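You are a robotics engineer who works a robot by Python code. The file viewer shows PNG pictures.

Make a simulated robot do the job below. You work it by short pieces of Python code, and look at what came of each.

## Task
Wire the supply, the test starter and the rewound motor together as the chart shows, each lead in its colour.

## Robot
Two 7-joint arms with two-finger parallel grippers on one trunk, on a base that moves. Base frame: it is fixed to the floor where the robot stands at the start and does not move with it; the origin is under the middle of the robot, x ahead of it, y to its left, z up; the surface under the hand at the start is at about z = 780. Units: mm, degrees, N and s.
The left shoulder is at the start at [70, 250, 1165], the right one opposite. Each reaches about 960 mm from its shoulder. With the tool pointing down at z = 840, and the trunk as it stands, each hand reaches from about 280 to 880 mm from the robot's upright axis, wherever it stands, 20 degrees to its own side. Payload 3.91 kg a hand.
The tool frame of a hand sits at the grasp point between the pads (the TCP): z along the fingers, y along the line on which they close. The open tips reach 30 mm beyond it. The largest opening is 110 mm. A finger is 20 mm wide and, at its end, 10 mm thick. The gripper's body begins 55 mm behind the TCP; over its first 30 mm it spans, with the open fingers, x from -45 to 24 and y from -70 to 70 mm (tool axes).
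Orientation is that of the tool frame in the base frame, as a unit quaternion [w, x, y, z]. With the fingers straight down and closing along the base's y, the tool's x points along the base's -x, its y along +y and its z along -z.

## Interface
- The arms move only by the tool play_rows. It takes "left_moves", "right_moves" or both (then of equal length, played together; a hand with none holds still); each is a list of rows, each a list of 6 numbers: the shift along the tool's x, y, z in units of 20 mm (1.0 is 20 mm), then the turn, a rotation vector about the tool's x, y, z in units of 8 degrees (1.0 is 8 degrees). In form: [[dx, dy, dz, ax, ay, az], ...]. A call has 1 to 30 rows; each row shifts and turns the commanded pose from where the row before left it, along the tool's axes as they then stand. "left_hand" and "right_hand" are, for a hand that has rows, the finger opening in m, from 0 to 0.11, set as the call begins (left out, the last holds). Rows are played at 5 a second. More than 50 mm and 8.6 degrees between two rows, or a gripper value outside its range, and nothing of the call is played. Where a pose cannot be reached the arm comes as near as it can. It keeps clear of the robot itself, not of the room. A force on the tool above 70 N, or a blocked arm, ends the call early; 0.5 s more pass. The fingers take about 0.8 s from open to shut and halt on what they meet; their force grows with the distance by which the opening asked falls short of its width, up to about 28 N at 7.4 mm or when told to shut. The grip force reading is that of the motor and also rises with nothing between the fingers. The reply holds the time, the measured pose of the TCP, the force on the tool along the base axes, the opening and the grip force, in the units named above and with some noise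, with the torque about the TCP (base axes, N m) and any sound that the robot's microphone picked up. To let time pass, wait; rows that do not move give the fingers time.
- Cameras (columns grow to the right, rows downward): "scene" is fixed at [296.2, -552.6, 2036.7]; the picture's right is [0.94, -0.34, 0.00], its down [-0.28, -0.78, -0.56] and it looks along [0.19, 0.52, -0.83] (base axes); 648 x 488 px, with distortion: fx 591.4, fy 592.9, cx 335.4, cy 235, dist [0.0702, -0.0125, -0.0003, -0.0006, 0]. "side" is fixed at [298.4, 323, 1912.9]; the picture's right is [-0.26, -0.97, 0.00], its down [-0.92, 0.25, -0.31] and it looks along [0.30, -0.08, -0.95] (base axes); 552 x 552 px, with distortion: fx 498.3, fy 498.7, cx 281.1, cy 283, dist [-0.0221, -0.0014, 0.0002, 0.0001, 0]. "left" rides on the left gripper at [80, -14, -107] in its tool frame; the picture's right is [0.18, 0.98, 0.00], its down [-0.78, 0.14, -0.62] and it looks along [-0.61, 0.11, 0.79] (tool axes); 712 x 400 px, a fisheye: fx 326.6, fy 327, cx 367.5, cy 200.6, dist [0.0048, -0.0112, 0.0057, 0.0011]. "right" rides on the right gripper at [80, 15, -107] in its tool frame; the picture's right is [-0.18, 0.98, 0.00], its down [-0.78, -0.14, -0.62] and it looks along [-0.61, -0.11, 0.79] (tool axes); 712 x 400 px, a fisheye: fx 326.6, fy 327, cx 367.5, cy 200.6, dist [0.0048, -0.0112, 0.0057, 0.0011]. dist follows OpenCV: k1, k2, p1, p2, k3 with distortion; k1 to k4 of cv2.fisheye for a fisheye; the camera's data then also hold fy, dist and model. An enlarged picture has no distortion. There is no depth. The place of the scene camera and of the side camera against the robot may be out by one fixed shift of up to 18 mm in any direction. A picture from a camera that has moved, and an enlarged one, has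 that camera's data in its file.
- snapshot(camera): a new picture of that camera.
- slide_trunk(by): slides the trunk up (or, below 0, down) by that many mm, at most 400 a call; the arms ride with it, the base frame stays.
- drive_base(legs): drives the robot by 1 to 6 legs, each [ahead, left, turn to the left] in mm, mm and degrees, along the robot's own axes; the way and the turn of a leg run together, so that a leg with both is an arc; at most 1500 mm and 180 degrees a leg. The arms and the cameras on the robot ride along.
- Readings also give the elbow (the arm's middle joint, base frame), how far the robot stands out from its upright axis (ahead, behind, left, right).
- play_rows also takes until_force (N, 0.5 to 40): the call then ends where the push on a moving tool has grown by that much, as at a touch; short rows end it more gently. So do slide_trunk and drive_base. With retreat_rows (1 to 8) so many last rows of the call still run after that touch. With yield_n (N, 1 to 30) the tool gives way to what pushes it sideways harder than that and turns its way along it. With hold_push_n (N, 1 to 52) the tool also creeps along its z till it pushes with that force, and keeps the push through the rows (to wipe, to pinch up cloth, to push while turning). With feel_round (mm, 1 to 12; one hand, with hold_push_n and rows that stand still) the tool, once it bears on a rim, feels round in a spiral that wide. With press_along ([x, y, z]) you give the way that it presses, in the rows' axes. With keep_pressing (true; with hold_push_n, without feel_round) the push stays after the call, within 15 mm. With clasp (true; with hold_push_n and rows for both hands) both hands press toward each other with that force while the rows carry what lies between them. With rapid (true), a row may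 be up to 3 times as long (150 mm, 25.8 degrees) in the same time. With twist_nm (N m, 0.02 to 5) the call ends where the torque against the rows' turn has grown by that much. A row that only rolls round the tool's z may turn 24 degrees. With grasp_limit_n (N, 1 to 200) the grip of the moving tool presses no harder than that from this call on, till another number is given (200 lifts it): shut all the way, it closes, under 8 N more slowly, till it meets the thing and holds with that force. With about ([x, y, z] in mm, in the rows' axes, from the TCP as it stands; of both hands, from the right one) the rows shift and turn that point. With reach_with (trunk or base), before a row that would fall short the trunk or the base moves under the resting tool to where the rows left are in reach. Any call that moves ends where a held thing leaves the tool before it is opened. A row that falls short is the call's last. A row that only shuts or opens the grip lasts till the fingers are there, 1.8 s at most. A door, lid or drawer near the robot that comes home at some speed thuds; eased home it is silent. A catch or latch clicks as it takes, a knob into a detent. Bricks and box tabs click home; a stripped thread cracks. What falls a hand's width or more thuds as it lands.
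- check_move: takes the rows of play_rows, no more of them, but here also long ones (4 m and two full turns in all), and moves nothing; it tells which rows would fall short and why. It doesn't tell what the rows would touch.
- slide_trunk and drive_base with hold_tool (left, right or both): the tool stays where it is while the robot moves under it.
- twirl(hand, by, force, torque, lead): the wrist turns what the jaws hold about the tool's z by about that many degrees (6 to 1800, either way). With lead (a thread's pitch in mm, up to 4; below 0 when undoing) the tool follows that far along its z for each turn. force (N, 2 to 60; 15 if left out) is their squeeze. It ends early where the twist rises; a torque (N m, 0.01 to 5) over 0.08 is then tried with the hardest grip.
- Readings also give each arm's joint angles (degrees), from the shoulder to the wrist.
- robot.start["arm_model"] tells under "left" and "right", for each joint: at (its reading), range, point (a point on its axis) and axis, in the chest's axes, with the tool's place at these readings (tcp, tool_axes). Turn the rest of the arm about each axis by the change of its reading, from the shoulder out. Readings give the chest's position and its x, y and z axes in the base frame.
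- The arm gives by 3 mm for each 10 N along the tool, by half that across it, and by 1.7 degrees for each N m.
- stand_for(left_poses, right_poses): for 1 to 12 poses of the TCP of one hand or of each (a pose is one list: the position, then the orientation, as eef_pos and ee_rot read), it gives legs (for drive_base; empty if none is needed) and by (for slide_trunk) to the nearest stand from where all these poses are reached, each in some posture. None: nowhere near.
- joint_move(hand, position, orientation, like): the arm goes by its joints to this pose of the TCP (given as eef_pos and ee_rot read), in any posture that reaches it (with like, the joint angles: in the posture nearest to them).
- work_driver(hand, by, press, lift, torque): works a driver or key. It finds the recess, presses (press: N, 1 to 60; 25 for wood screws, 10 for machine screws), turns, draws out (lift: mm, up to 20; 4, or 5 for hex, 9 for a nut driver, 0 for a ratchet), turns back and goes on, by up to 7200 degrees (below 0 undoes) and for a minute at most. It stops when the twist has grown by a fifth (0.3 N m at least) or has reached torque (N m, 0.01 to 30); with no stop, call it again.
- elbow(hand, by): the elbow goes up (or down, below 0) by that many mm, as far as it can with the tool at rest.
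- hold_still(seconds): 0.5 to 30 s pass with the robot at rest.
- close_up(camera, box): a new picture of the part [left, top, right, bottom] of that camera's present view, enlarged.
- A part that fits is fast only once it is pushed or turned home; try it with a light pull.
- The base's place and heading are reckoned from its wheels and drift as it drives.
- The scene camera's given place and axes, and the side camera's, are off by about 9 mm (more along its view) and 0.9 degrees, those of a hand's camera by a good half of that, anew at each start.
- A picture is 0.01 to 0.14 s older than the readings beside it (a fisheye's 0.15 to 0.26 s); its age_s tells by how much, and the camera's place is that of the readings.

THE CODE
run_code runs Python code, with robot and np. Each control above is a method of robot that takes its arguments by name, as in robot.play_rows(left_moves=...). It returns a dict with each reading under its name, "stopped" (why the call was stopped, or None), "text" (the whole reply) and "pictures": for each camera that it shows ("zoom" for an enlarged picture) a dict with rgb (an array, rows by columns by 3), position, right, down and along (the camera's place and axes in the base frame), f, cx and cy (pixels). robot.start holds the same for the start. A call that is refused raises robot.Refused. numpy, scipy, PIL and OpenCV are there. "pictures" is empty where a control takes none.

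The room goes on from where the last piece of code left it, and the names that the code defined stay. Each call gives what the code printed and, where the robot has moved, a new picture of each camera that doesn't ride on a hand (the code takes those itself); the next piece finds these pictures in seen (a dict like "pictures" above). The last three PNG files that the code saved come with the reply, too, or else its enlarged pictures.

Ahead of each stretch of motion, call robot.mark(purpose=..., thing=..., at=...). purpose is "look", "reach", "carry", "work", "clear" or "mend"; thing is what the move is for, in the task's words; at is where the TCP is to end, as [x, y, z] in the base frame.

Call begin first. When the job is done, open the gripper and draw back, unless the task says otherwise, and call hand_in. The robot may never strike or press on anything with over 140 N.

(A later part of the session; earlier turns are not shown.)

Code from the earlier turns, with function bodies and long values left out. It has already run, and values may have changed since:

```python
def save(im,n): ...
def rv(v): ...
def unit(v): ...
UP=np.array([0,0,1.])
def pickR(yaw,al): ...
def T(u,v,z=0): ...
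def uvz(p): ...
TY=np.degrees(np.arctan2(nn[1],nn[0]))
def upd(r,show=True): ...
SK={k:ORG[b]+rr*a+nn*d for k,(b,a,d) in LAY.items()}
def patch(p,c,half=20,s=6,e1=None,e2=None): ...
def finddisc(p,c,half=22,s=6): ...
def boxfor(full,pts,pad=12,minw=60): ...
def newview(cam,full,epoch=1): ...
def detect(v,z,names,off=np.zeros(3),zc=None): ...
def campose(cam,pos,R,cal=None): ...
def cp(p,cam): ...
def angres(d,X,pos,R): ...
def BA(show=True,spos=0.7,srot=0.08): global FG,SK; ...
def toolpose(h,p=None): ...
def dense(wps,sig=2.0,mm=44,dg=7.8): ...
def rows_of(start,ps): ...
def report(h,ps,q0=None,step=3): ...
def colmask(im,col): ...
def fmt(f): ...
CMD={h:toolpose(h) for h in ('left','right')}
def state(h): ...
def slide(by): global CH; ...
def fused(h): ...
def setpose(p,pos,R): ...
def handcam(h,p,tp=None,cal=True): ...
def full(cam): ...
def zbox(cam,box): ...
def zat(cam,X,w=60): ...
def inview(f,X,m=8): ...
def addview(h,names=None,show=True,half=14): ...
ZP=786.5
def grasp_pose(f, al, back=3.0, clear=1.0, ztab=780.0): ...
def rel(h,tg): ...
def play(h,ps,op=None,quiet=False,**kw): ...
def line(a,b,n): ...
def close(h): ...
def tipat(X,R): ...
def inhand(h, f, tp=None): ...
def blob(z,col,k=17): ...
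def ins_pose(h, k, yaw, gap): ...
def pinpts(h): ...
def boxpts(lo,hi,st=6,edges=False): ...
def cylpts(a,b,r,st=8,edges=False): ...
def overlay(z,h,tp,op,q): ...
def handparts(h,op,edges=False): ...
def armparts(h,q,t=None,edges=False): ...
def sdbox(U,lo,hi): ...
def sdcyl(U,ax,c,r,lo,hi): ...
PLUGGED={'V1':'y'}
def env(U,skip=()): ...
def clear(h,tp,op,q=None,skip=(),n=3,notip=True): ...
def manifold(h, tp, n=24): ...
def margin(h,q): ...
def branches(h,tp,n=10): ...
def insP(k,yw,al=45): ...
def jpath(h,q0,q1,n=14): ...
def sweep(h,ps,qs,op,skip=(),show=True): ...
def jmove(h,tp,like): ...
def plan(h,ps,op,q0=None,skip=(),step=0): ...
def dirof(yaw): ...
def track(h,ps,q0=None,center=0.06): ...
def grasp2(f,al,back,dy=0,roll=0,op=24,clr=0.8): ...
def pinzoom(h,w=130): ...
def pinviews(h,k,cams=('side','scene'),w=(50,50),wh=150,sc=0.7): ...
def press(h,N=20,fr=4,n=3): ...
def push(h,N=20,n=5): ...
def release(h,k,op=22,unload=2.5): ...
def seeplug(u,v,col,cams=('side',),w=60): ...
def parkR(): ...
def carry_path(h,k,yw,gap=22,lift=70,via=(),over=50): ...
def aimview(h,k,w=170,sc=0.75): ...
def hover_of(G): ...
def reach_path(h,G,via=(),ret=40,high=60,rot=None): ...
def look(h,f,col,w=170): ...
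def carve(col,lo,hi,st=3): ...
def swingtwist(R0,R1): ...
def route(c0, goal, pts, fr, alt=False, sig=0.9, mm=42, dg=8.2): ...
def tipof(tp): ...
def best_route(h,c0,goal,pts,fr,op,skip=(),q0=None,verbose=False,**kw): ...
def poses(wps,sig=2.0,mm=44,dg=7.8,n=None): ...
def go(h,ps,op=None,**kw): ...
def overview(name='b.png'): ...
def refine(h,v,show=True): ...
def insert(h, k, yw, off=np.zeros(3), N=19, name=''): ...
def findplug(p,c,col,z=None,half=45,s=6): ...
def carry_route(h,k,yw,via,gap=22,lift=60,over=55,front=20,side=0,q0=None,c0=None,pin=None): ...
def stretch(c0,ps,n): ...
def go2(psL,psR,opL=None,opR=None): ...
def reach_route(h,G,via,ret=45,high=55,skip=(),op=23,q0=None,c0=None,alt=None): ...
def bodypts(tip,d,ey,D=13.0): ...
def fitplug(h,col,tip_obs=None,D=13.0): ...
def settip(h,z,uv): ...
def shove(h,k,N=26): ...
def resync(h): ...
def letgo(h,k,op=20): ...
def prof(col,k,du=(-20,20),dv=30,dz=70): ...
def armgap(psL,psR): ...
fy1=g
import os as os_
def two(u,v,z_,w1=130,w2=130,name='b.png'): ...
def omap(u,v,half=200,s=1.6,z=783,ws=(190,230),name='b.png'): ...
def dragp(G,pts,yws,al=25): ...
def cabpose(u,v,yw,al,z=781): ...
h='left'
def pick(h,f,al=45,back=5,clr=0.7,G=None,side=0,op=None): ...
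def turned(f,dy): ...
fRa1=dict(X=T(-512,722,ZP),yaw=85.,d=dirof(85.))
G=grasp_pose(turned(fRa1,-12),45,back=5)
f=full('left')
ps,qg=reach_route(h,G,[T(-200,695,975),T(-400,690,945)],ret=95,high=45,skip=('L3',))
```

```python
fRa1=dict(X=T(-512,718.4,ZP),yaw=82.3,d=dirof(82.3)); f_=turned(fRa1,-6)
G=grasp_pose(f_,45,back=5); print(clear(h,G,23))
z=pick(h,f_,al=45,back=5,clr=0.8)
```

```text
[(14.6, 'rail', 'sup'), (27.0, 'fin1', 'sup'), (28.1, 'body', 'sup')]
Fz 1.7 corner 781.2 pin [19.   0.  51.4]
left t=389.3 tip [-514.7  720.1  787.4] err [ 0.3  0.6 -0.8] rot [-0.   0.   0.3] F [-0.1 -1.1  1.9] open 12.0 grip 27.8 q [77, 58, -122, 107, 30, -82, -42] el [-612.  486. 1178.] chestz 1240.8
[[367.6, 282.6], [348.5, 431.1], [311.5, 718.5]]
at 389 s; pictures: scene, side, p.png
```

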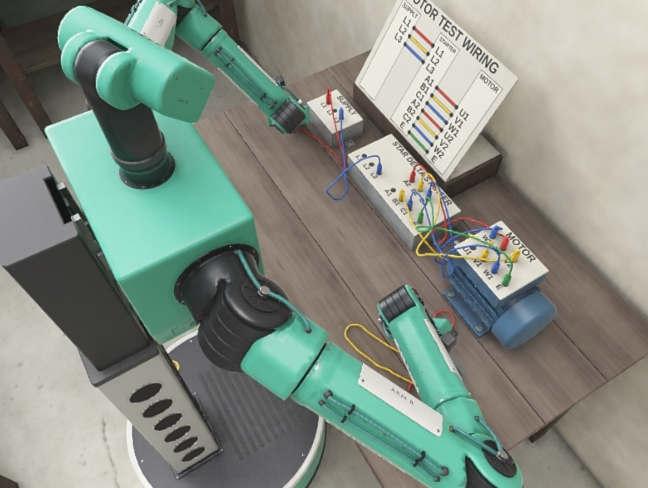

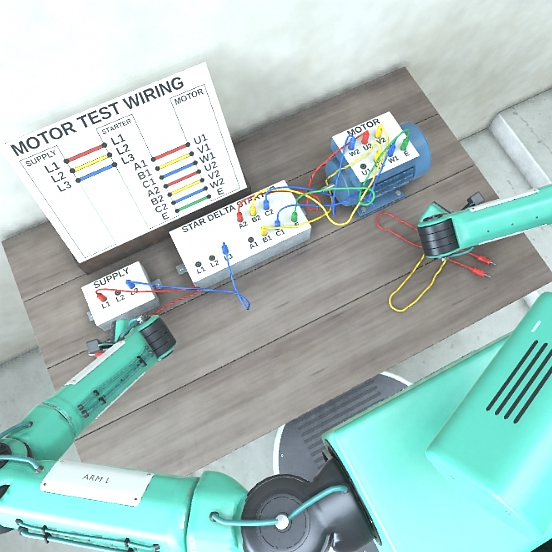

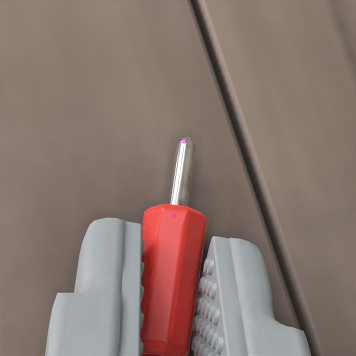

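```python
os_.remove('p.png'); k='L1'
settip(h,z,np.array([185.5,137])*2.0)
ps,I=carry_route(h,k,-20,[T(-400,690,930)],over=40)
robot.mark(purpose='carry',thing='red plug to starter L1',at=I[0].tolist())
go(h,ps); v=addview(h); refine(h,v); z,b,z2=aimview(h,k)
omap(-300,740,220,1.4,ws=(200,240))
```

```text
tip along 0.7 side 0.2
twist -115 left 19 rows; end q [ 62.  58. -87. 121.  26. -52.  63.] elbow [-606.  474. 1128.] min margin 9 max err 0.0 clear [(21.2, 'rail', 'sup', 0), (35.6, 'fin1', 'sup', 1), (40.1, 'tip1', 'sup', 2)]
  seated [ 58.  57. -88. 118.  21. -50.  64.] [(19.4, 'fin-1', 'sta'), (19.4, 'fin1', 'sta'), (40.1, 'tip-1', 'pL3')]
  last tips [[-95, -65, 85], [-72, -55, 87], [-50, -45, 88], [-28, -34, 89], [-7, -23, 87], [-1, -9, 65], [0, -2, 51]]
left t=393.5 tip [-232.2  789.   902. ] err [-1.7  0.9  1.2] rot [-0.3 -0.2  0.3] F [-1.2  0.8  0.3] open 12.0 grip 27.5 q [65, 58, -92, 121, 25, -51, 66] el [-605.  476. 1144.] chestz 1242.4
left {'L1': [-2.8, -4.6], 'L2': [-3.8, -4.0], 'A1': [-5.6, -2.4], 'E': [-5.7, -0.2]}
refined by [2.01, -0.53, 3.23] [0.41, 0.05, -0.36] rms 0.03 pin moved [1.79, -0.54, 3.19]
pin px [[344.9, 426.1], [330.7, 530.5]] socket ([0.03, -0.08, -0.0], np.float64(14.21))
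at 394 s; pictures: scene, side, a.png, b.png
```

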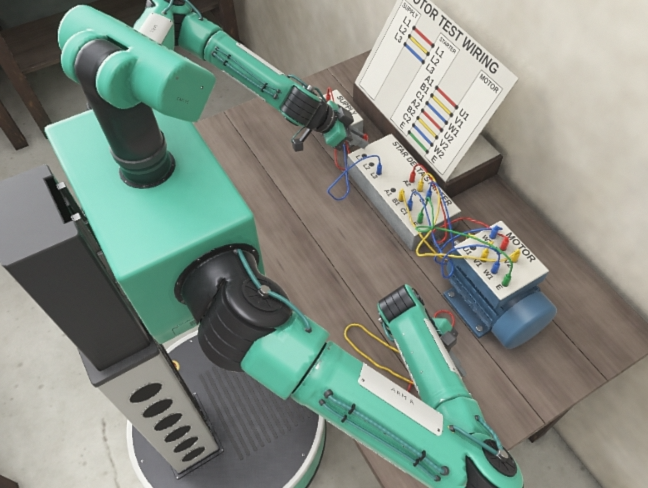

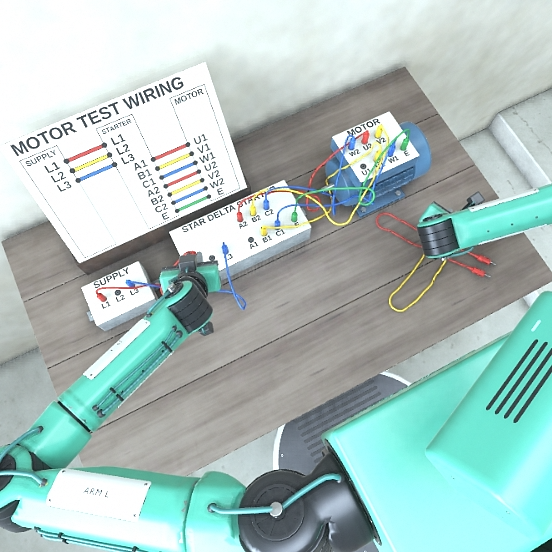

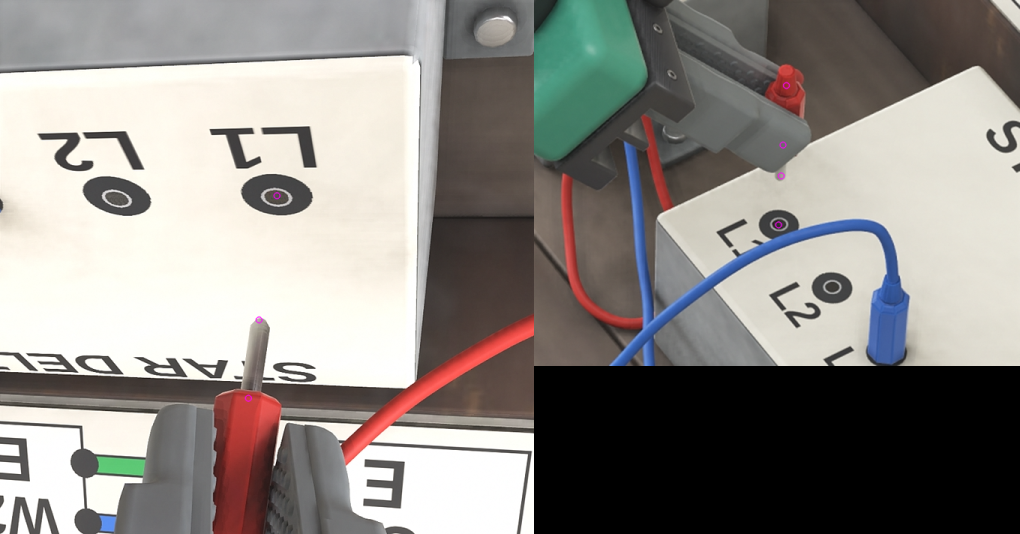

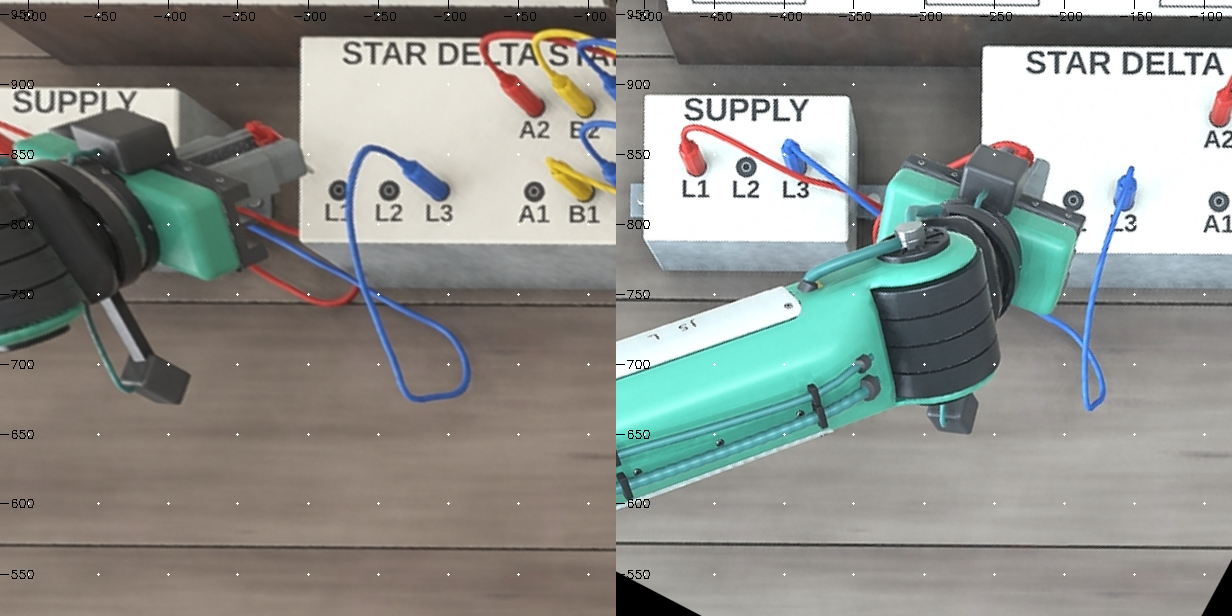

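```python
settip(h,z,np.array([260.3,318])/0.75)
r,d=insert(h,k,-20,name='red',N=20)
two(-300,780,850,130,170)
```

```text
tip along 0.1 side 0.3
stopped in row 11  heard snap pin-socket [  0.3   0.5 -16.5]
left t=396.7 tip [-230.1  788.8  861.7] err [ 0.6  0.2 -0.1] rot [-0.2 -0.6  0.2] F [ 1.  -1.4  1.2] open 11.7 grip 27.8 q [60, 56, -92, 118, 18, -48, 68] el [-601.  478. 1120.] chestz 1243.7
at 397 s; pictures: scene, side, b.png
```

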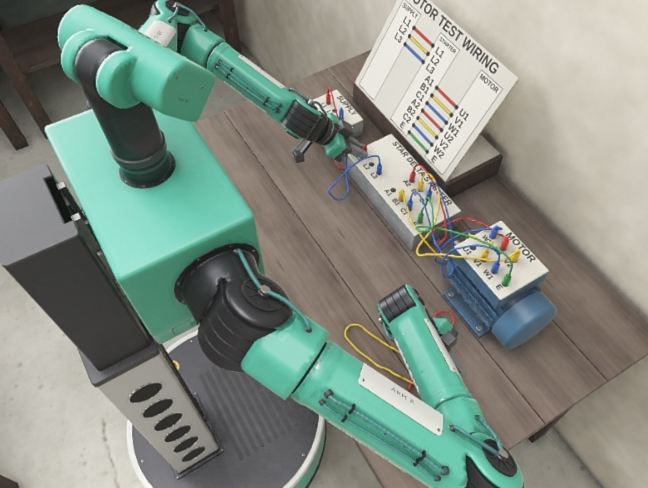

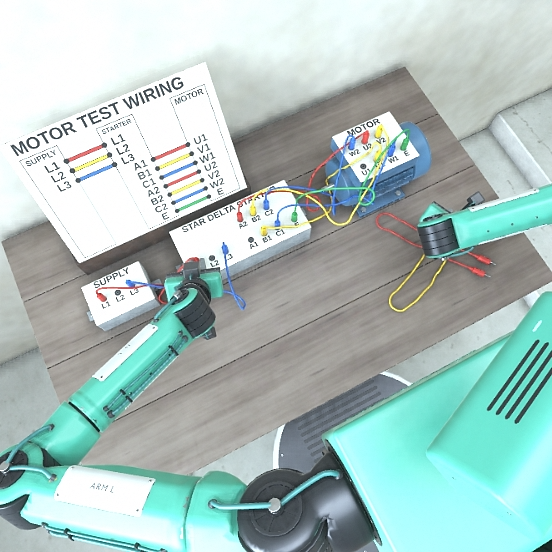

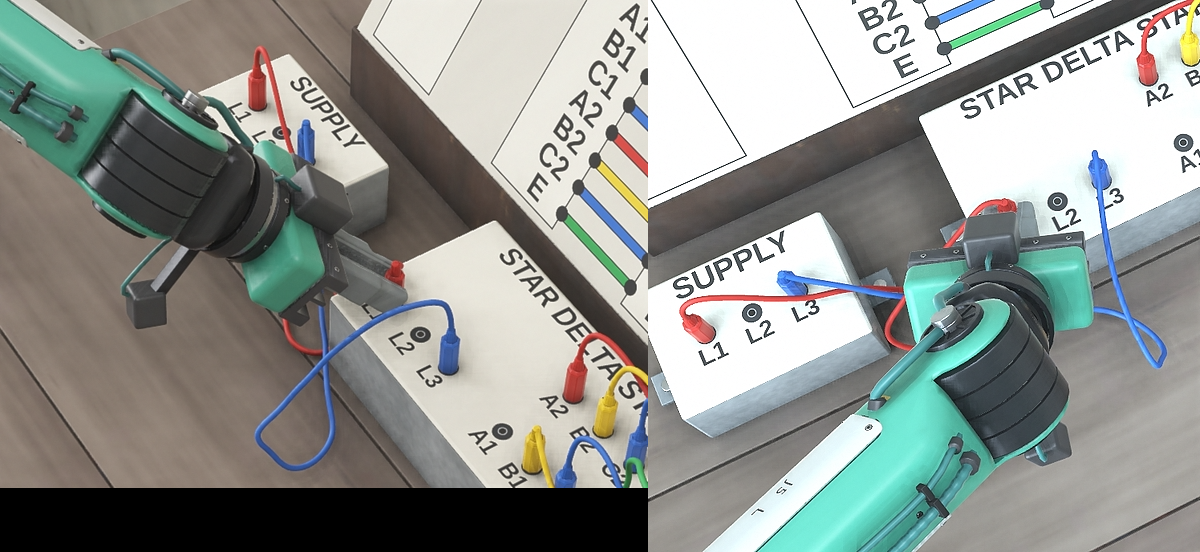

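```python
PLUGGED['L1']='r'; letgo(h,'L1',20); resync(h)
c0=CMD[h]; W=tipat(T(-400,650,960),pickR(TY-85,45))
ps,q=best_route(h,c0,W,[tipof(c0)-c0[1][:,2]*80],[0.0],20,('L1',),verbose=True)
print([uvz(tipof(p)).round().astype(int).tolist() for p in ps])
f=dict(X=T(190,630,ZP),yaw=TY-100.,d=dirof(TY-100.)); G2=grasp_pose(f,45,back=5); H2=hover_of(G2)
p2,q2=best_route(h,W,H2,[T(-100,630,960),tipof(H2)+UP*40-G2[1][:,2]*15],[0.5,0.97],20,(),q,verbose=True)
carry_route(h,'sL2',0,[T(0,650,970),T(-300,680,980)],q0=q2,c0=G2,pin=inhand(h,f,G2),over=55)
```

```text
left t=397.4 tip [-231.   789.4  861. ] err [-0.4  1.1 -0.7] rot [-0.3 -0.2  0.1] F [-0.7 -0.4 -0.2] open 19.9 grip 0.4 q [60, 56, -92, 118, 19, -48, 68] el [-604.  477. 1124.] chestz 1243.9 None
   option -131 21 [ 64.  88. -82. 110. 130. -58.  98.] err 0.0 lowest elbow 1127 margin 13
   option 229 30 [ 108.   86. -146.  124.   33.   -2. -171.] err 143.9 lowest elbow 1026 margin 1
twist -131 left 21 rows; end q [ 64.  88. -82. 110. 130. -58.  98.] elbow [-678.  304. 1224.] min margin 13 max err 0.0 clear [(16.3, 'tip1', 'sta', 0), (38.9, 'tip1', 'sta', 1), (66.2, 'tip1', 'sta', 2)]
[[-235, 778, 873], [-243, 756, 895], [-255, 733, 918], [-264, 727, 921], [-272, 723, 924], [-280, 718, 926], [-289, 713, 928], [-297, 708, 931], [-306, 704, 933], [-314, 699, 936], [-323, 694, 938], [-331, 689, 940], [-339, 684, 943], [-348, 680, 945], [-356, 675, 947], [-365, 670, 950], [-373, 665, 952], [-381, 660, 955], [-390, 656, 957], [-397, 652, 959], [-400, 650, 960]]
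   option 11 17 [ 58.  11. -92.  93.  75. -41. 156.] err 0.0 lowest elbow 1024 margin 9
twist 11 left 17 rows; end q [ 58.  11. -92.  93.  75. -41. 156.] elbow [-333.  606. 1024.] min margin 9 max err 0.0 clear [(50.4, 'rail', 'mot', 16), (50.5, 'rail', 'term', 15), (53.5, 'rail', 'term', 14)]
twist 100 left 21 rows; end q [  72.   72. -100.  114.   26.  -44.   74.] elbow [-651.  410. 1188.] min margin 7 max err 0.0 clear [(15.5, 'tip-1', 'psL3', 20), (25.7, 'tip-1', 'psL3', 19), (49.0, 'rail', 'mot', 0)]
  seated [  68.   69. -100.  111.   20.  -42.   78.] [(5.1, 'fin-1', 'psL3'), (5.4, 'fin1', 'psL1'), (6.9, 'tip-1', 'psL3')]
  last tips [[104, -122, 137], [77, -97, 129], [51, -72, 121], [25, -46, 113], [3, -21, 96], [0, -7, 66], [0, -2, 51]]
at 397 s; pictures: scene, side
```

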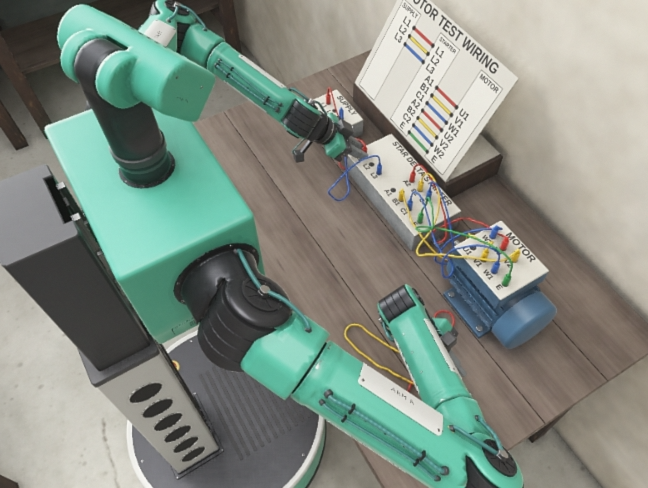

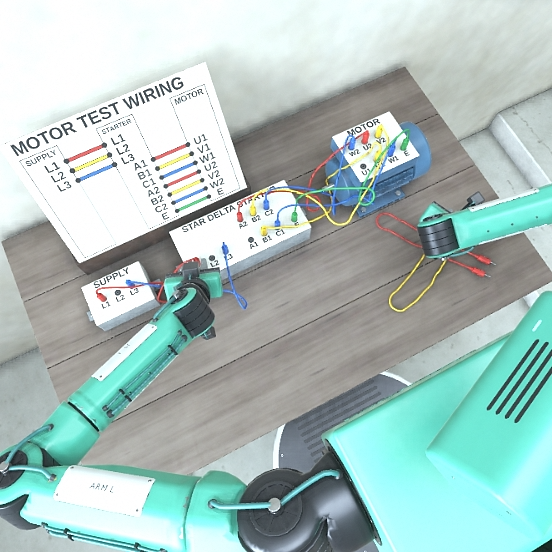

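```python
robot.mark(purpose='clear',thing='red plug in starter L1',at=W[0].tolist())
go(h,ps)
h='right'; print(state(h)); g=look(h,fy1,'y')
two(-280,770,850,130,170)
prof('b','L2',du=(-20,50),dv=60,dz=90); prof('r','sL2',du=(-40,40),dv=60,dz=90)
U=carve('b',(-230,640,790),(-130,800,960),2.5)
print([(v0,U[np.abs(U[:,1]-v0)<2.5][np.argmax(U[np.abs(U[:,1]-v0)<2.5][:,2])][[0,2]].round().tolist()) for v0 in range(650,800,15) if (np.abs(U[:,1]-v0)<2.5).any()])
```

```text
left t=402.0 tip [-401.6  649.4  959.5] err [-1.5 -0.6 -0.4] rot [0.1 0.2 0.2] F [-0.5 -1.1  0.3] open 19.9 grip 0.0 q [61, 88, -80, 110, 129, -58, 98] el [-678.  301. 1223.] chestz 1242.9
right t=402.0 tip [367.  632.3 820.8] err [ 1.1 -1.2  2.2] rot [-0.3  0.3 -0. ] F [-0.8 -0.3  0. ] open 20.2 grip 0.1 q [56, 58, -99, 123, -156, 106, 140] el [ 552.  454. 1108.] chestz 1242.9
right uvz [372.5 638.1 786.5] yaw -54.0 w 13.1 l 30.2
L2 b [(15, [-58.0, 55.0]), (25, [-34.0, 68.0]), (35, [-3.0, 25.0])]
sL2 r [(-35, [2.0, 22.0]), (-25, [-4.0, 36.0]), (-15, [-2.0, 61.0]), (-5, [-7.0, 64.0]), (5, [-8.0, 56.0]), (15, [-10.0, 46.0]), (25, [-12.0, 38.0]), (35, [-12.0, 31.0])]
[(650, [-175.0, 860.0]), (665, [-175.0, 872.0]), (680, [-182.0, 870.0]), (695, [-182.0, 882.0]), (710, [-180.0, 898.0]), (725, [-178.0, 908.0]), (740, [-172.0, 920.0]), (755, [-165.0, 930.0]), (770, [-162.0, 928.0]), (785, [-162.0, 915.0])]
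at 402 s; pictures: scene, side, a.png, b.png
```

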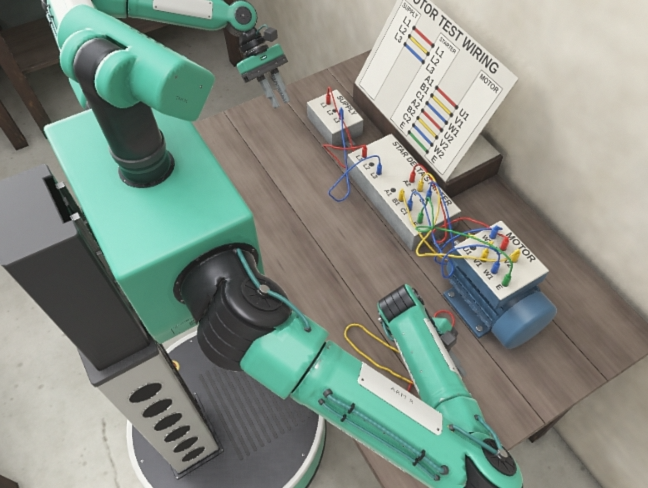

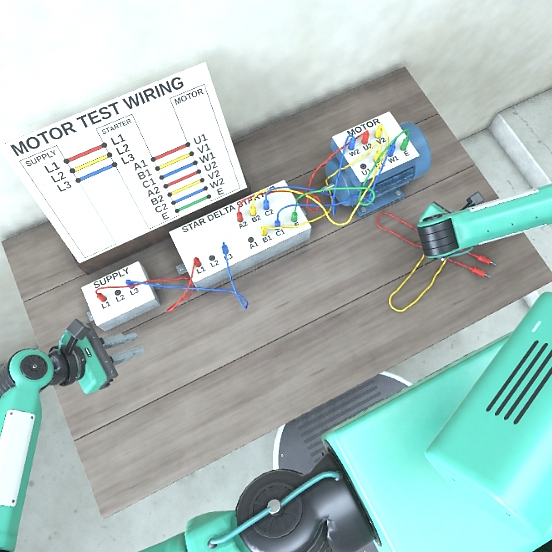

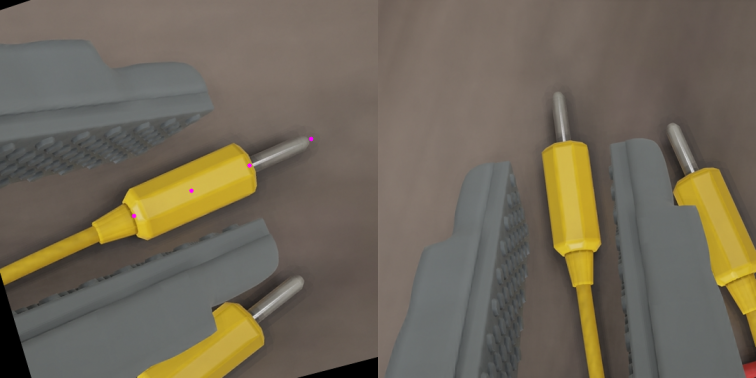

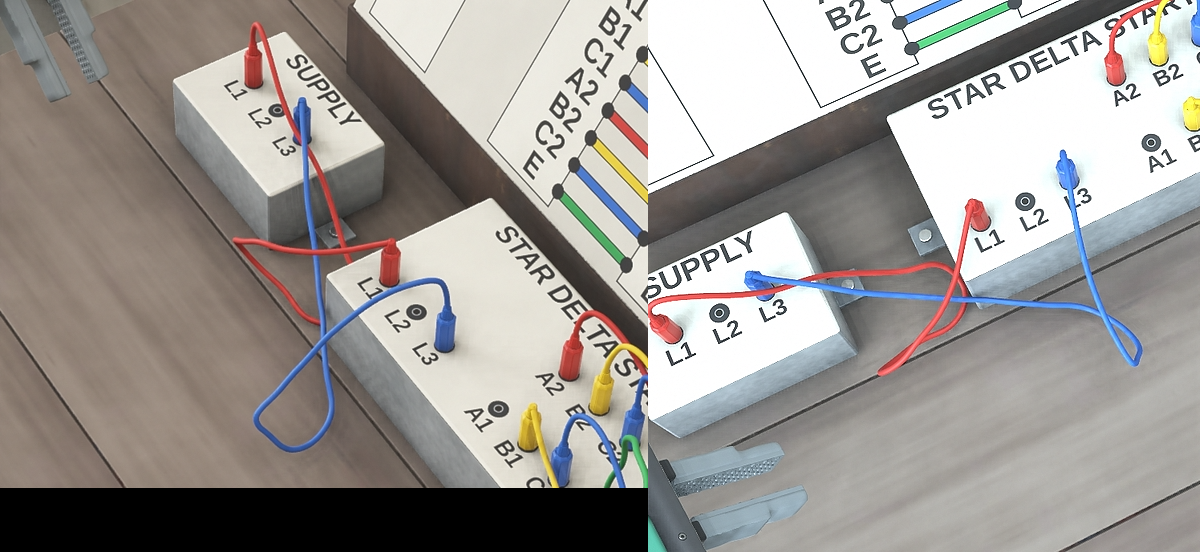

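```python
fy1=g
robot.mark(purpose='reach',thing='plug of the yellow lead (supply L2 - starter L2)',at=grasp_pose(fy1,45,back=5)[0].tolist())
z=pick(h,fy1,al=45,back=5,clr=1.0)
VERB=True
ps,I=carry_route(h,'L2',0,[T(170,610,920),T(-80,640,990)],over=72,front=25)
print(robot.check_move(right_moves=rows_of(CMD[h],ps))['text'])
print(armgap([CMD['left']]*len(ps),ps)[-6:])
```

```text
Fz -0.1 corner 781.9 pin [19.6  0.  53. ]
right t=403.6 tip [374.5 637.6 788.6] err [ 0.3 -2.2  2.7] rot [-0.3  0.3  0.2] F [-0.2  0.2  0.4] open 11.5 grip 28.1 q [54, 57, -99, 119, -158, 102, 141] el [ 545.  452. 1099.] chestz 1242.9
[[343.9, 275.8], [364.8, 435.1], [405.8, 746.1]]
   option 130 21 [   9.  -20.  -21.   97. -163.   58.  171.] err 170.5 lowest elbow 870 margin 1
   option -230 30 [  99.  -16. -127.   88. -127.   68.  -57.] err 0.0 lowest elbow 1104 margin 1
twist -230 right 30 rows; end q [  99.  -16. -127.   88. -127.   68.  -57.] elbow [  97.  646. 1283.] min margin 1 max err 0.0 clear [(16.2, 'tip-1', 'pL3', 29), (27.4, 'tip1', 'pL1', 28), (59.0, 'tip-1', 'pL3', 27)]
  seated [  94.  -16. -128.   85. -131.   68.  -57.] [(6.3, 'fin-1', 'pL3'), (6.5, 'fin1', 'pL1'), (6.9, 'tip1', 'pL1')]
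  last tips [[49, -78, 131], [35, -64, 129], [21, -50, 127], [8, -35, 124], [0, -20, 101], [0, -8, 68], [0, -2, 52]]
every row is in reach
[157, 153, 146, 134, 131, 134]
at 404 s; pictures: scene, side, p.png
```

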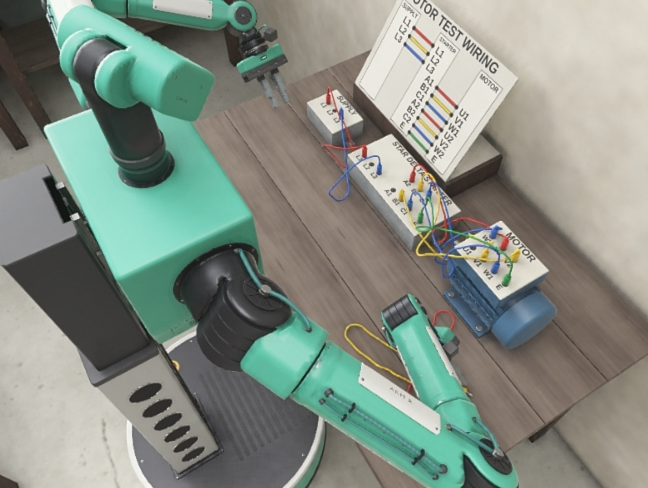

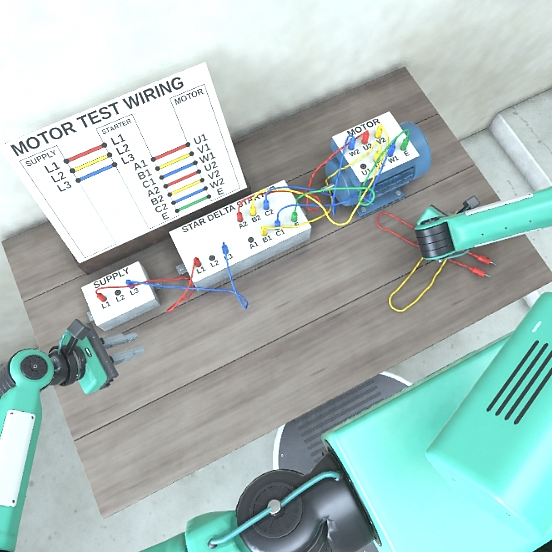

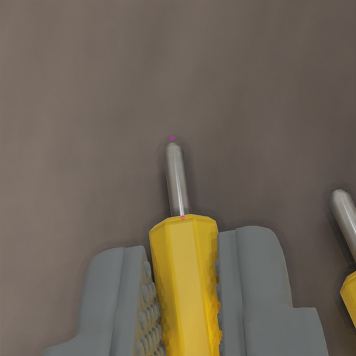

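```python
os_.remove('p.png'); VERB=False; k='L2'
settip(h,z,np.array([173,141.5])*2.0)
ps,I=carry_route(h,k,0,[T(170,610,920),T(-80,640,990)],over=72,front=25)
robot.mark(purpose='carry',thing='yellow plug to starter L2',at=I[0].tolist())
go(h,ps); v=addview(h); refine(h,v); z,b,z2=aimview(h,k)
omap(120,660,330,1.0,ws=(300,340))
```

```text
tip along -1.1 side 0.1
twist -230 right 30 rows; end q [  99.  -16. -127.   88. -127.   68.  -57.] elbow [  97.  646. 1283.] min margin 1 max err 0.0 clear [(15.8, 'tip-1', 'pL3', 29), (26.7, 'tip1', 'pL1', 28), (58.0, 'tip-1', 'pL3', 27)]
  seated [  93.  -16. -128.   85. -131.   68.  -57.] [(5.6, 'fin-1', 'pL3'), (6.0, 'fin1', 'pL1'), (6.9, 'tip-1', 'pL3')]
  last tips [[49, -78, 130], [35, -64, 128], [21, -50, 126], [8, -35, 123], [0, -20, 100], [0, -8, 67], [0, -2, 51]]
right t=410.2 tip [-193.5  784.9  900.2] err [ 2.6 -2.1 -0.3] rot [-0.2  0.2  0.1] F [ 0.6  0.8 -0.4] open 11.5 grip 28.1 q [92, -12, -121, 88, -133, 74, -62] el [ 125.  654. 1245.] chestz 1245.6
right {'sL2': [-3.2, 2.2], 'L2': [0.1, 1.2], 'A1': [0.9, 0.9]}
refined by [-0.09, 0.47, -0.99] [-0.12, -0.0, 0.01] rms 0.01 pin moved [0.01, 0.45, -1.0]
pin px [[354.6, 406.1], [369.3, 520.7]] socket ([0.02, -0.11, -0.0], np.float64(14.21))
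at 410 s; pictures: scene, side, a.png, b.png
```

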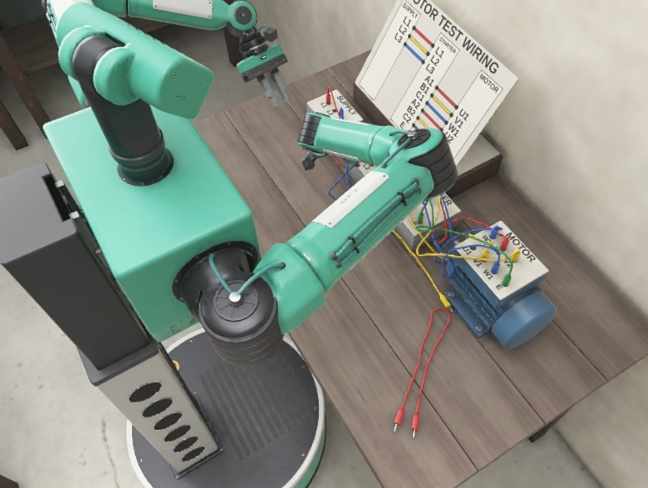

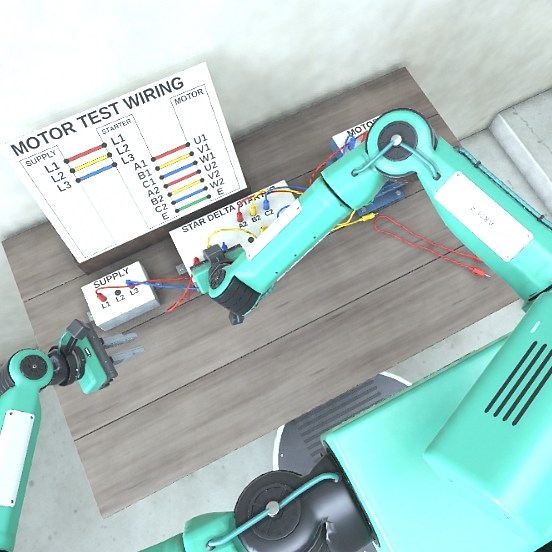

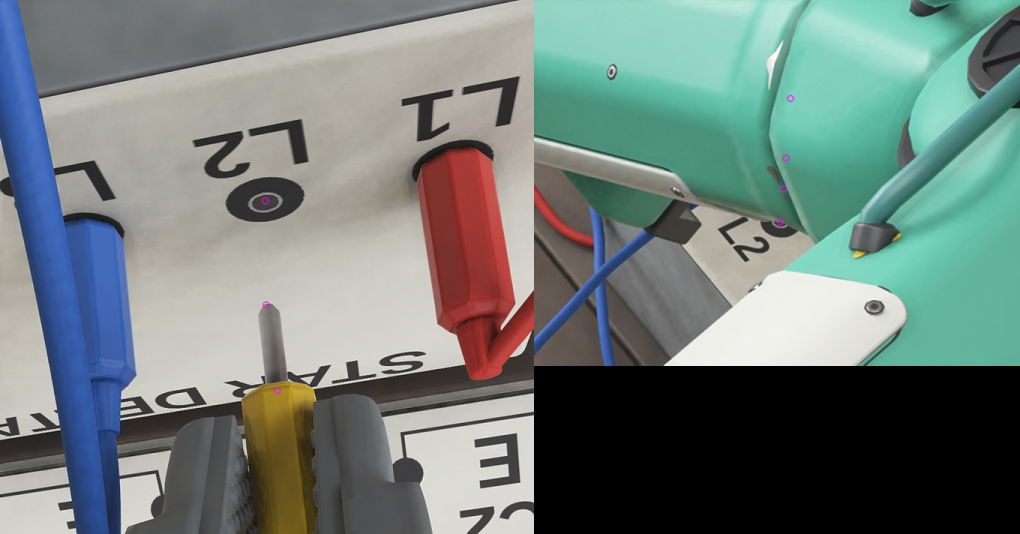

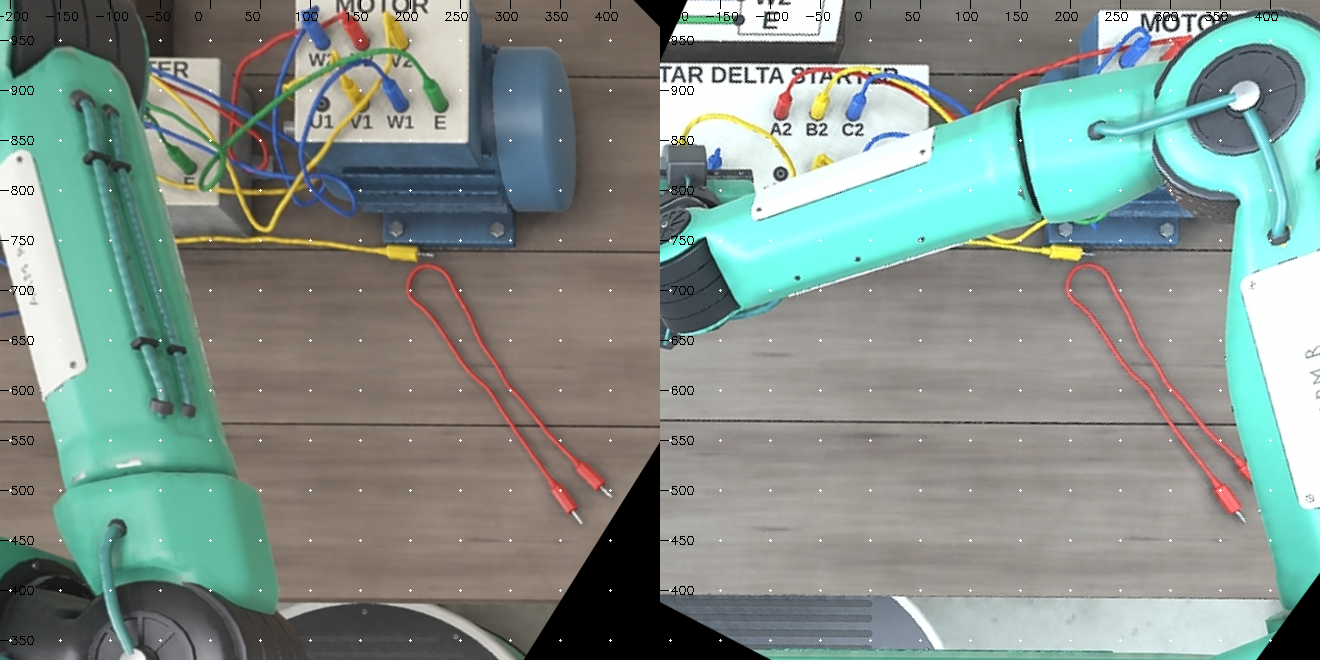

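```python
c0=CMD[h]; Rz=lambda a:rv(UP*np.radians(a))
for (u,v_,z_,yw) in [(-200,480,1130,85),(-200,480,1130,60),(-230,480,1080,70),(-170,470,1180,90),(-250,470,1050,60)]:
    ws=[c0,tipat(T(-196,765,975),c0[1]),tipat(T(-200,610,1005),Rz(yw*0.5)@c0[1]),tipat(T(u,v_,z_),Rz(yw)@c0[1])]
    ps=poses(ws,sig=0.9,mm=36,dg=8); print((u,v_,z_,yw)); q=plan(h,ps,12); print('   ',robot.check_move(right_moves=rows_of(c0,ps))['text'][:200],'gap',min(armgap([CMD['left']]*len(ps),ps)))
two(120,750,810,110,140)
```

```text
(-200, 480, 1130, 85)
right 15 rows; end q [ 125.    7. -104.  135. -118.   30. -111.] elbow [ 255.  600. 1458.] min margin 9 max err 0.0 clear [(23.5, 'tip-1', 'pL3', 0), (47.0, 'tip-1', 'pL3', 1), (79.2, 'tip-1', 'pL3', 2)]
    every row is in reach gap 133
(-200, 480, 1130, 60)
right 13 rows; end q [ 117.   -0.  -93.  137. -122.   63.  -85.] elbow [ 200.  624. 1419.] min margin 7 max err 0.0 clear [(23.9, 'tip-1', 'pL3', 0), (48.7, 'tip-1', 'pL3', 1), (82.0, 'tip-1', 'pL3', 2)]
    every row is in reach gap 133
(-230, 480, 1080, 70)
right 13 rows; end q [ 113.   -3. -102.  133. -132.   53.  -90.] elbow [ 181.  636. 1389.] min margin 11 max err 0.0 clear [(23.6, 'tip-1', 'pL3', 0), (47.3, 'tip-1', 'pL3', 1), (79.5, 'tip-1', 'pL3', 2)]
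    every row is in reach gap 133
(-170, 470, 1180, 90)
right 16 rows; end q [ 136.   14. -105.  136.  -93.   19. -133.] elbow [ 301.  544. 1516.] min margin 8 max err 0.0 clear [(23.5, 'tip-1', 'pL3', 0), (47.2, 'tip-1', 'pL3', 1), (79.5, 'tip-1', 'pL3', 2)]
    every row is in reach gap 133
(-250, 470, 1050, 60)
right 12 rows; end q [ 109.  -12. -103.  130. -136.   66.  -79.] elbow [ 119.  636. 1358.] min margin 11 max err 0.0 clear [(24.1, 'tip-1', 'pL3', 0), (49.5, 'tip-1', 'pL3', 1), (83.2, 'tip-1', 'pL3', 2)]
    every row is in reach gap 133
at 410 s; pictures: scene, side, b.png
```

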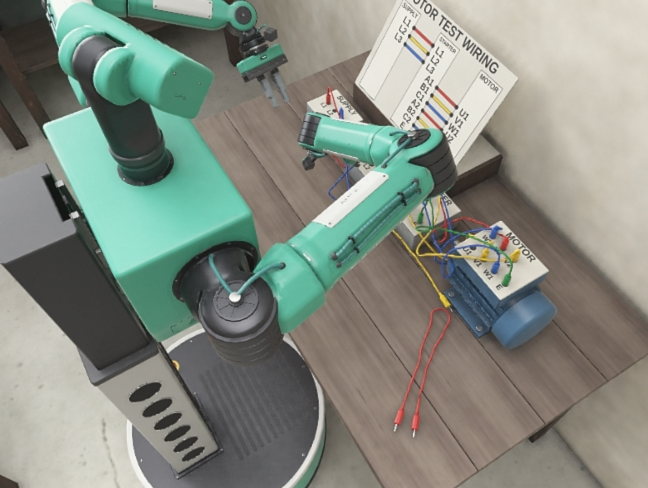

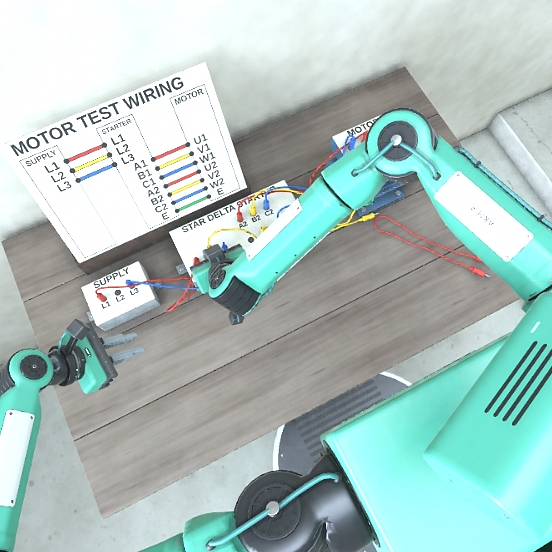

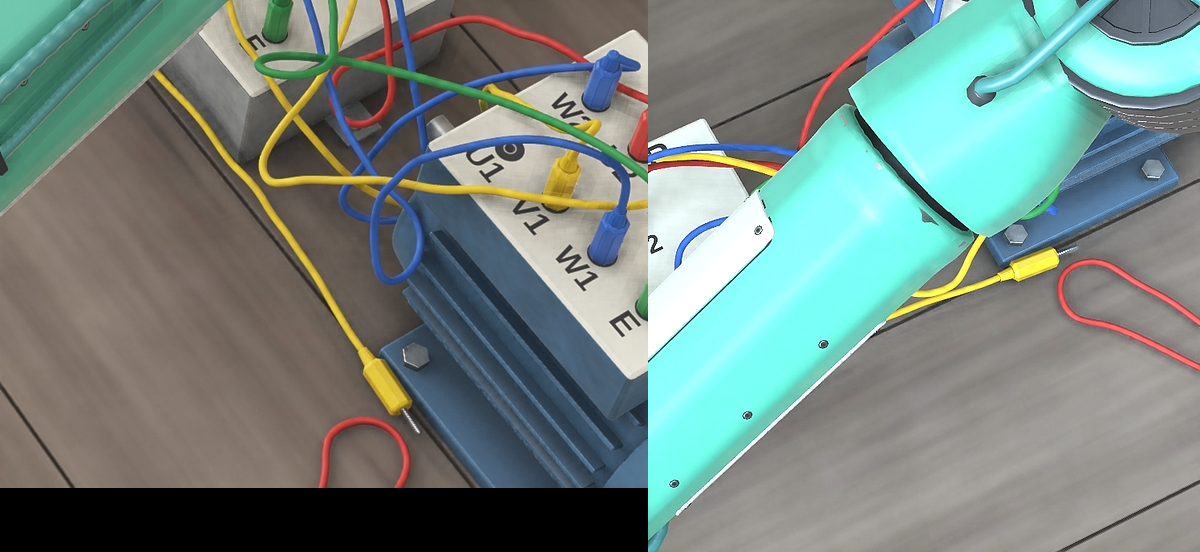

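```python
u,v_,z_,yw=(-200,480,1130,60)
ws=[c0,tipat(T(-196,765,975),c0[1]),tipat(T(-200,610,1005),Rz(yw*0.5)@c0[1]),tipat(T(u,v_,z_),Rz(yw)@c0[1])]
ps=poses(ws,sig=0.9,mm=34,dg=8)
robot.mark(purpose='mend',thing='yellow lead, its far plug drawn away from the motor foot',at=ps[-1][0].tolist())
go(h,ps)
omap(50,640,330,1.0,ws=(300,340))
```

```text
right t=413.8 tip [-200.2  480.3 1132.2] err [-0.4  0.5  2.5] rot [-0.6  0.3 -0.1] F [ 0.   0.5 -1. ] open 11.5 grip 27.8 q [118, 0, -93, 137, -121, 62, -85] el [ 198.  617. 1424.] chestz 1238.1
at 415 s; pictures: scene, side, b.png
```

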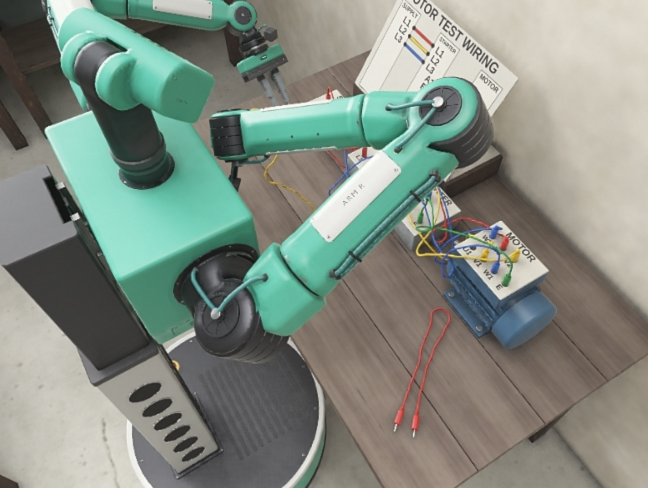

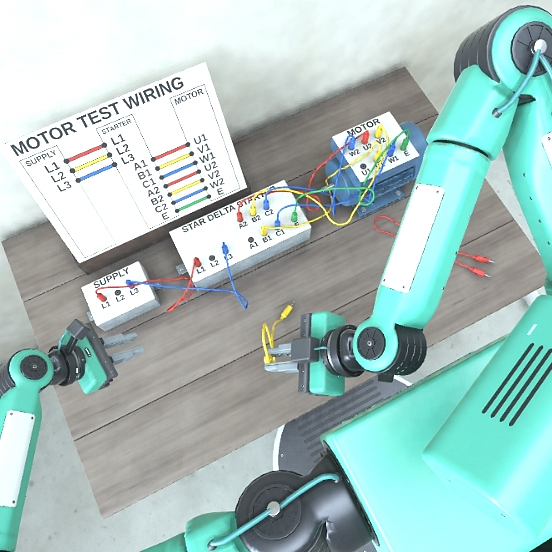

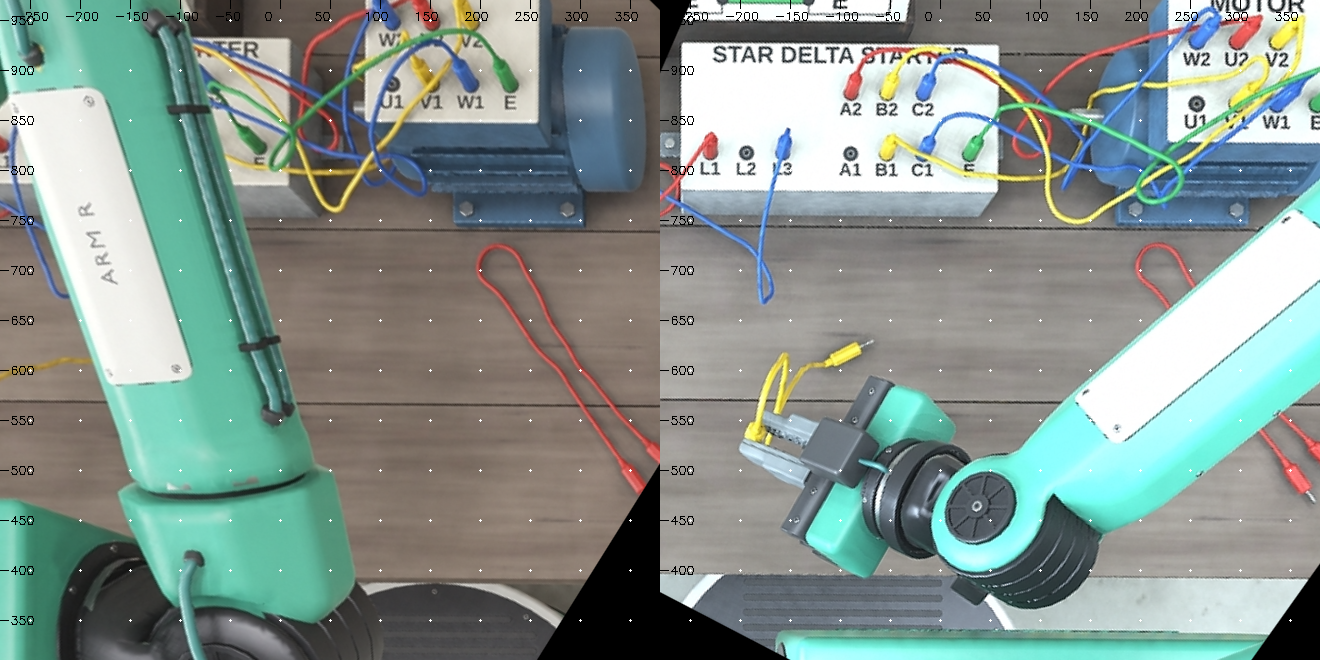

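```python
c1=CMD[h]; Hv=ins_pose(h,k,TY,22); I=ins_pose(h,k,TY,-16)
ws=[c1,tipat(T(-205,640,1045),Rz(22)@Hv[1]),tipat(T(-198,768,975),Hv[1]),Hv]
ps=poses(ws,sig=0.9,mm=34,dg=8); plan(h,ps,12); print([uvz(tipof(p_)-SK[k]).round().astype(int).tolist() for p_ in ps[-6:]])
robot.mark(purpose='carry',thing='yellow plug to starter L2',at=I[0].tolist())
go(h,ps); v=addview(h); refine(h,v); z,b,z2=aimview(h,k)
omap(-80,660,260,1.2,ws=(240,280))
```

```text
right 14 rows; end q [  93.  -12. -120.   88. -132.   74.  -62.] elbow [ 122.  656. 1244.] min margin 8 max err 0.0 clear [(15.8, 'tip-1', 'pL3', 13), (22.9, 'tip1', 'pL1', 12), (44.5, 'tip1', 'pL1', 11)]
[[-5, -73, 154], [-3, -45, 139], [-2, -22, 118], [-1, -12, 88], [0, -6, 63], [0, -2, 51]]
right t=420.4 tip [-197.3  783.5  899.9] err [-1.1 -3.5 -0.5] rot [-0.3  0.4  0.3] F [ 0.   0.5 -0.6] open 11.5 grip 27.9 q [94, -13, -122, 89, -131, 73, -61] el [ 119.  655. 1251.] chestz 1238.1
right {'sL2': [-2.8, 1.2], 'L2': [-0.7, -0.2], 'A1': [-0.7, -0.6]}
refined by [0.58, 0.67, -0.3] [-0.17, -0.02, 0.03] rms 0.02 pin moved [0.72, 0.66, -0.3]
pin px [[363.2, 406.5], [377.9, 521.0]] socket ([-0.01, -0.07, -0.0], np.float64(14.22))
at 424 s; pictures: scene, side, a.png, b.png
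```

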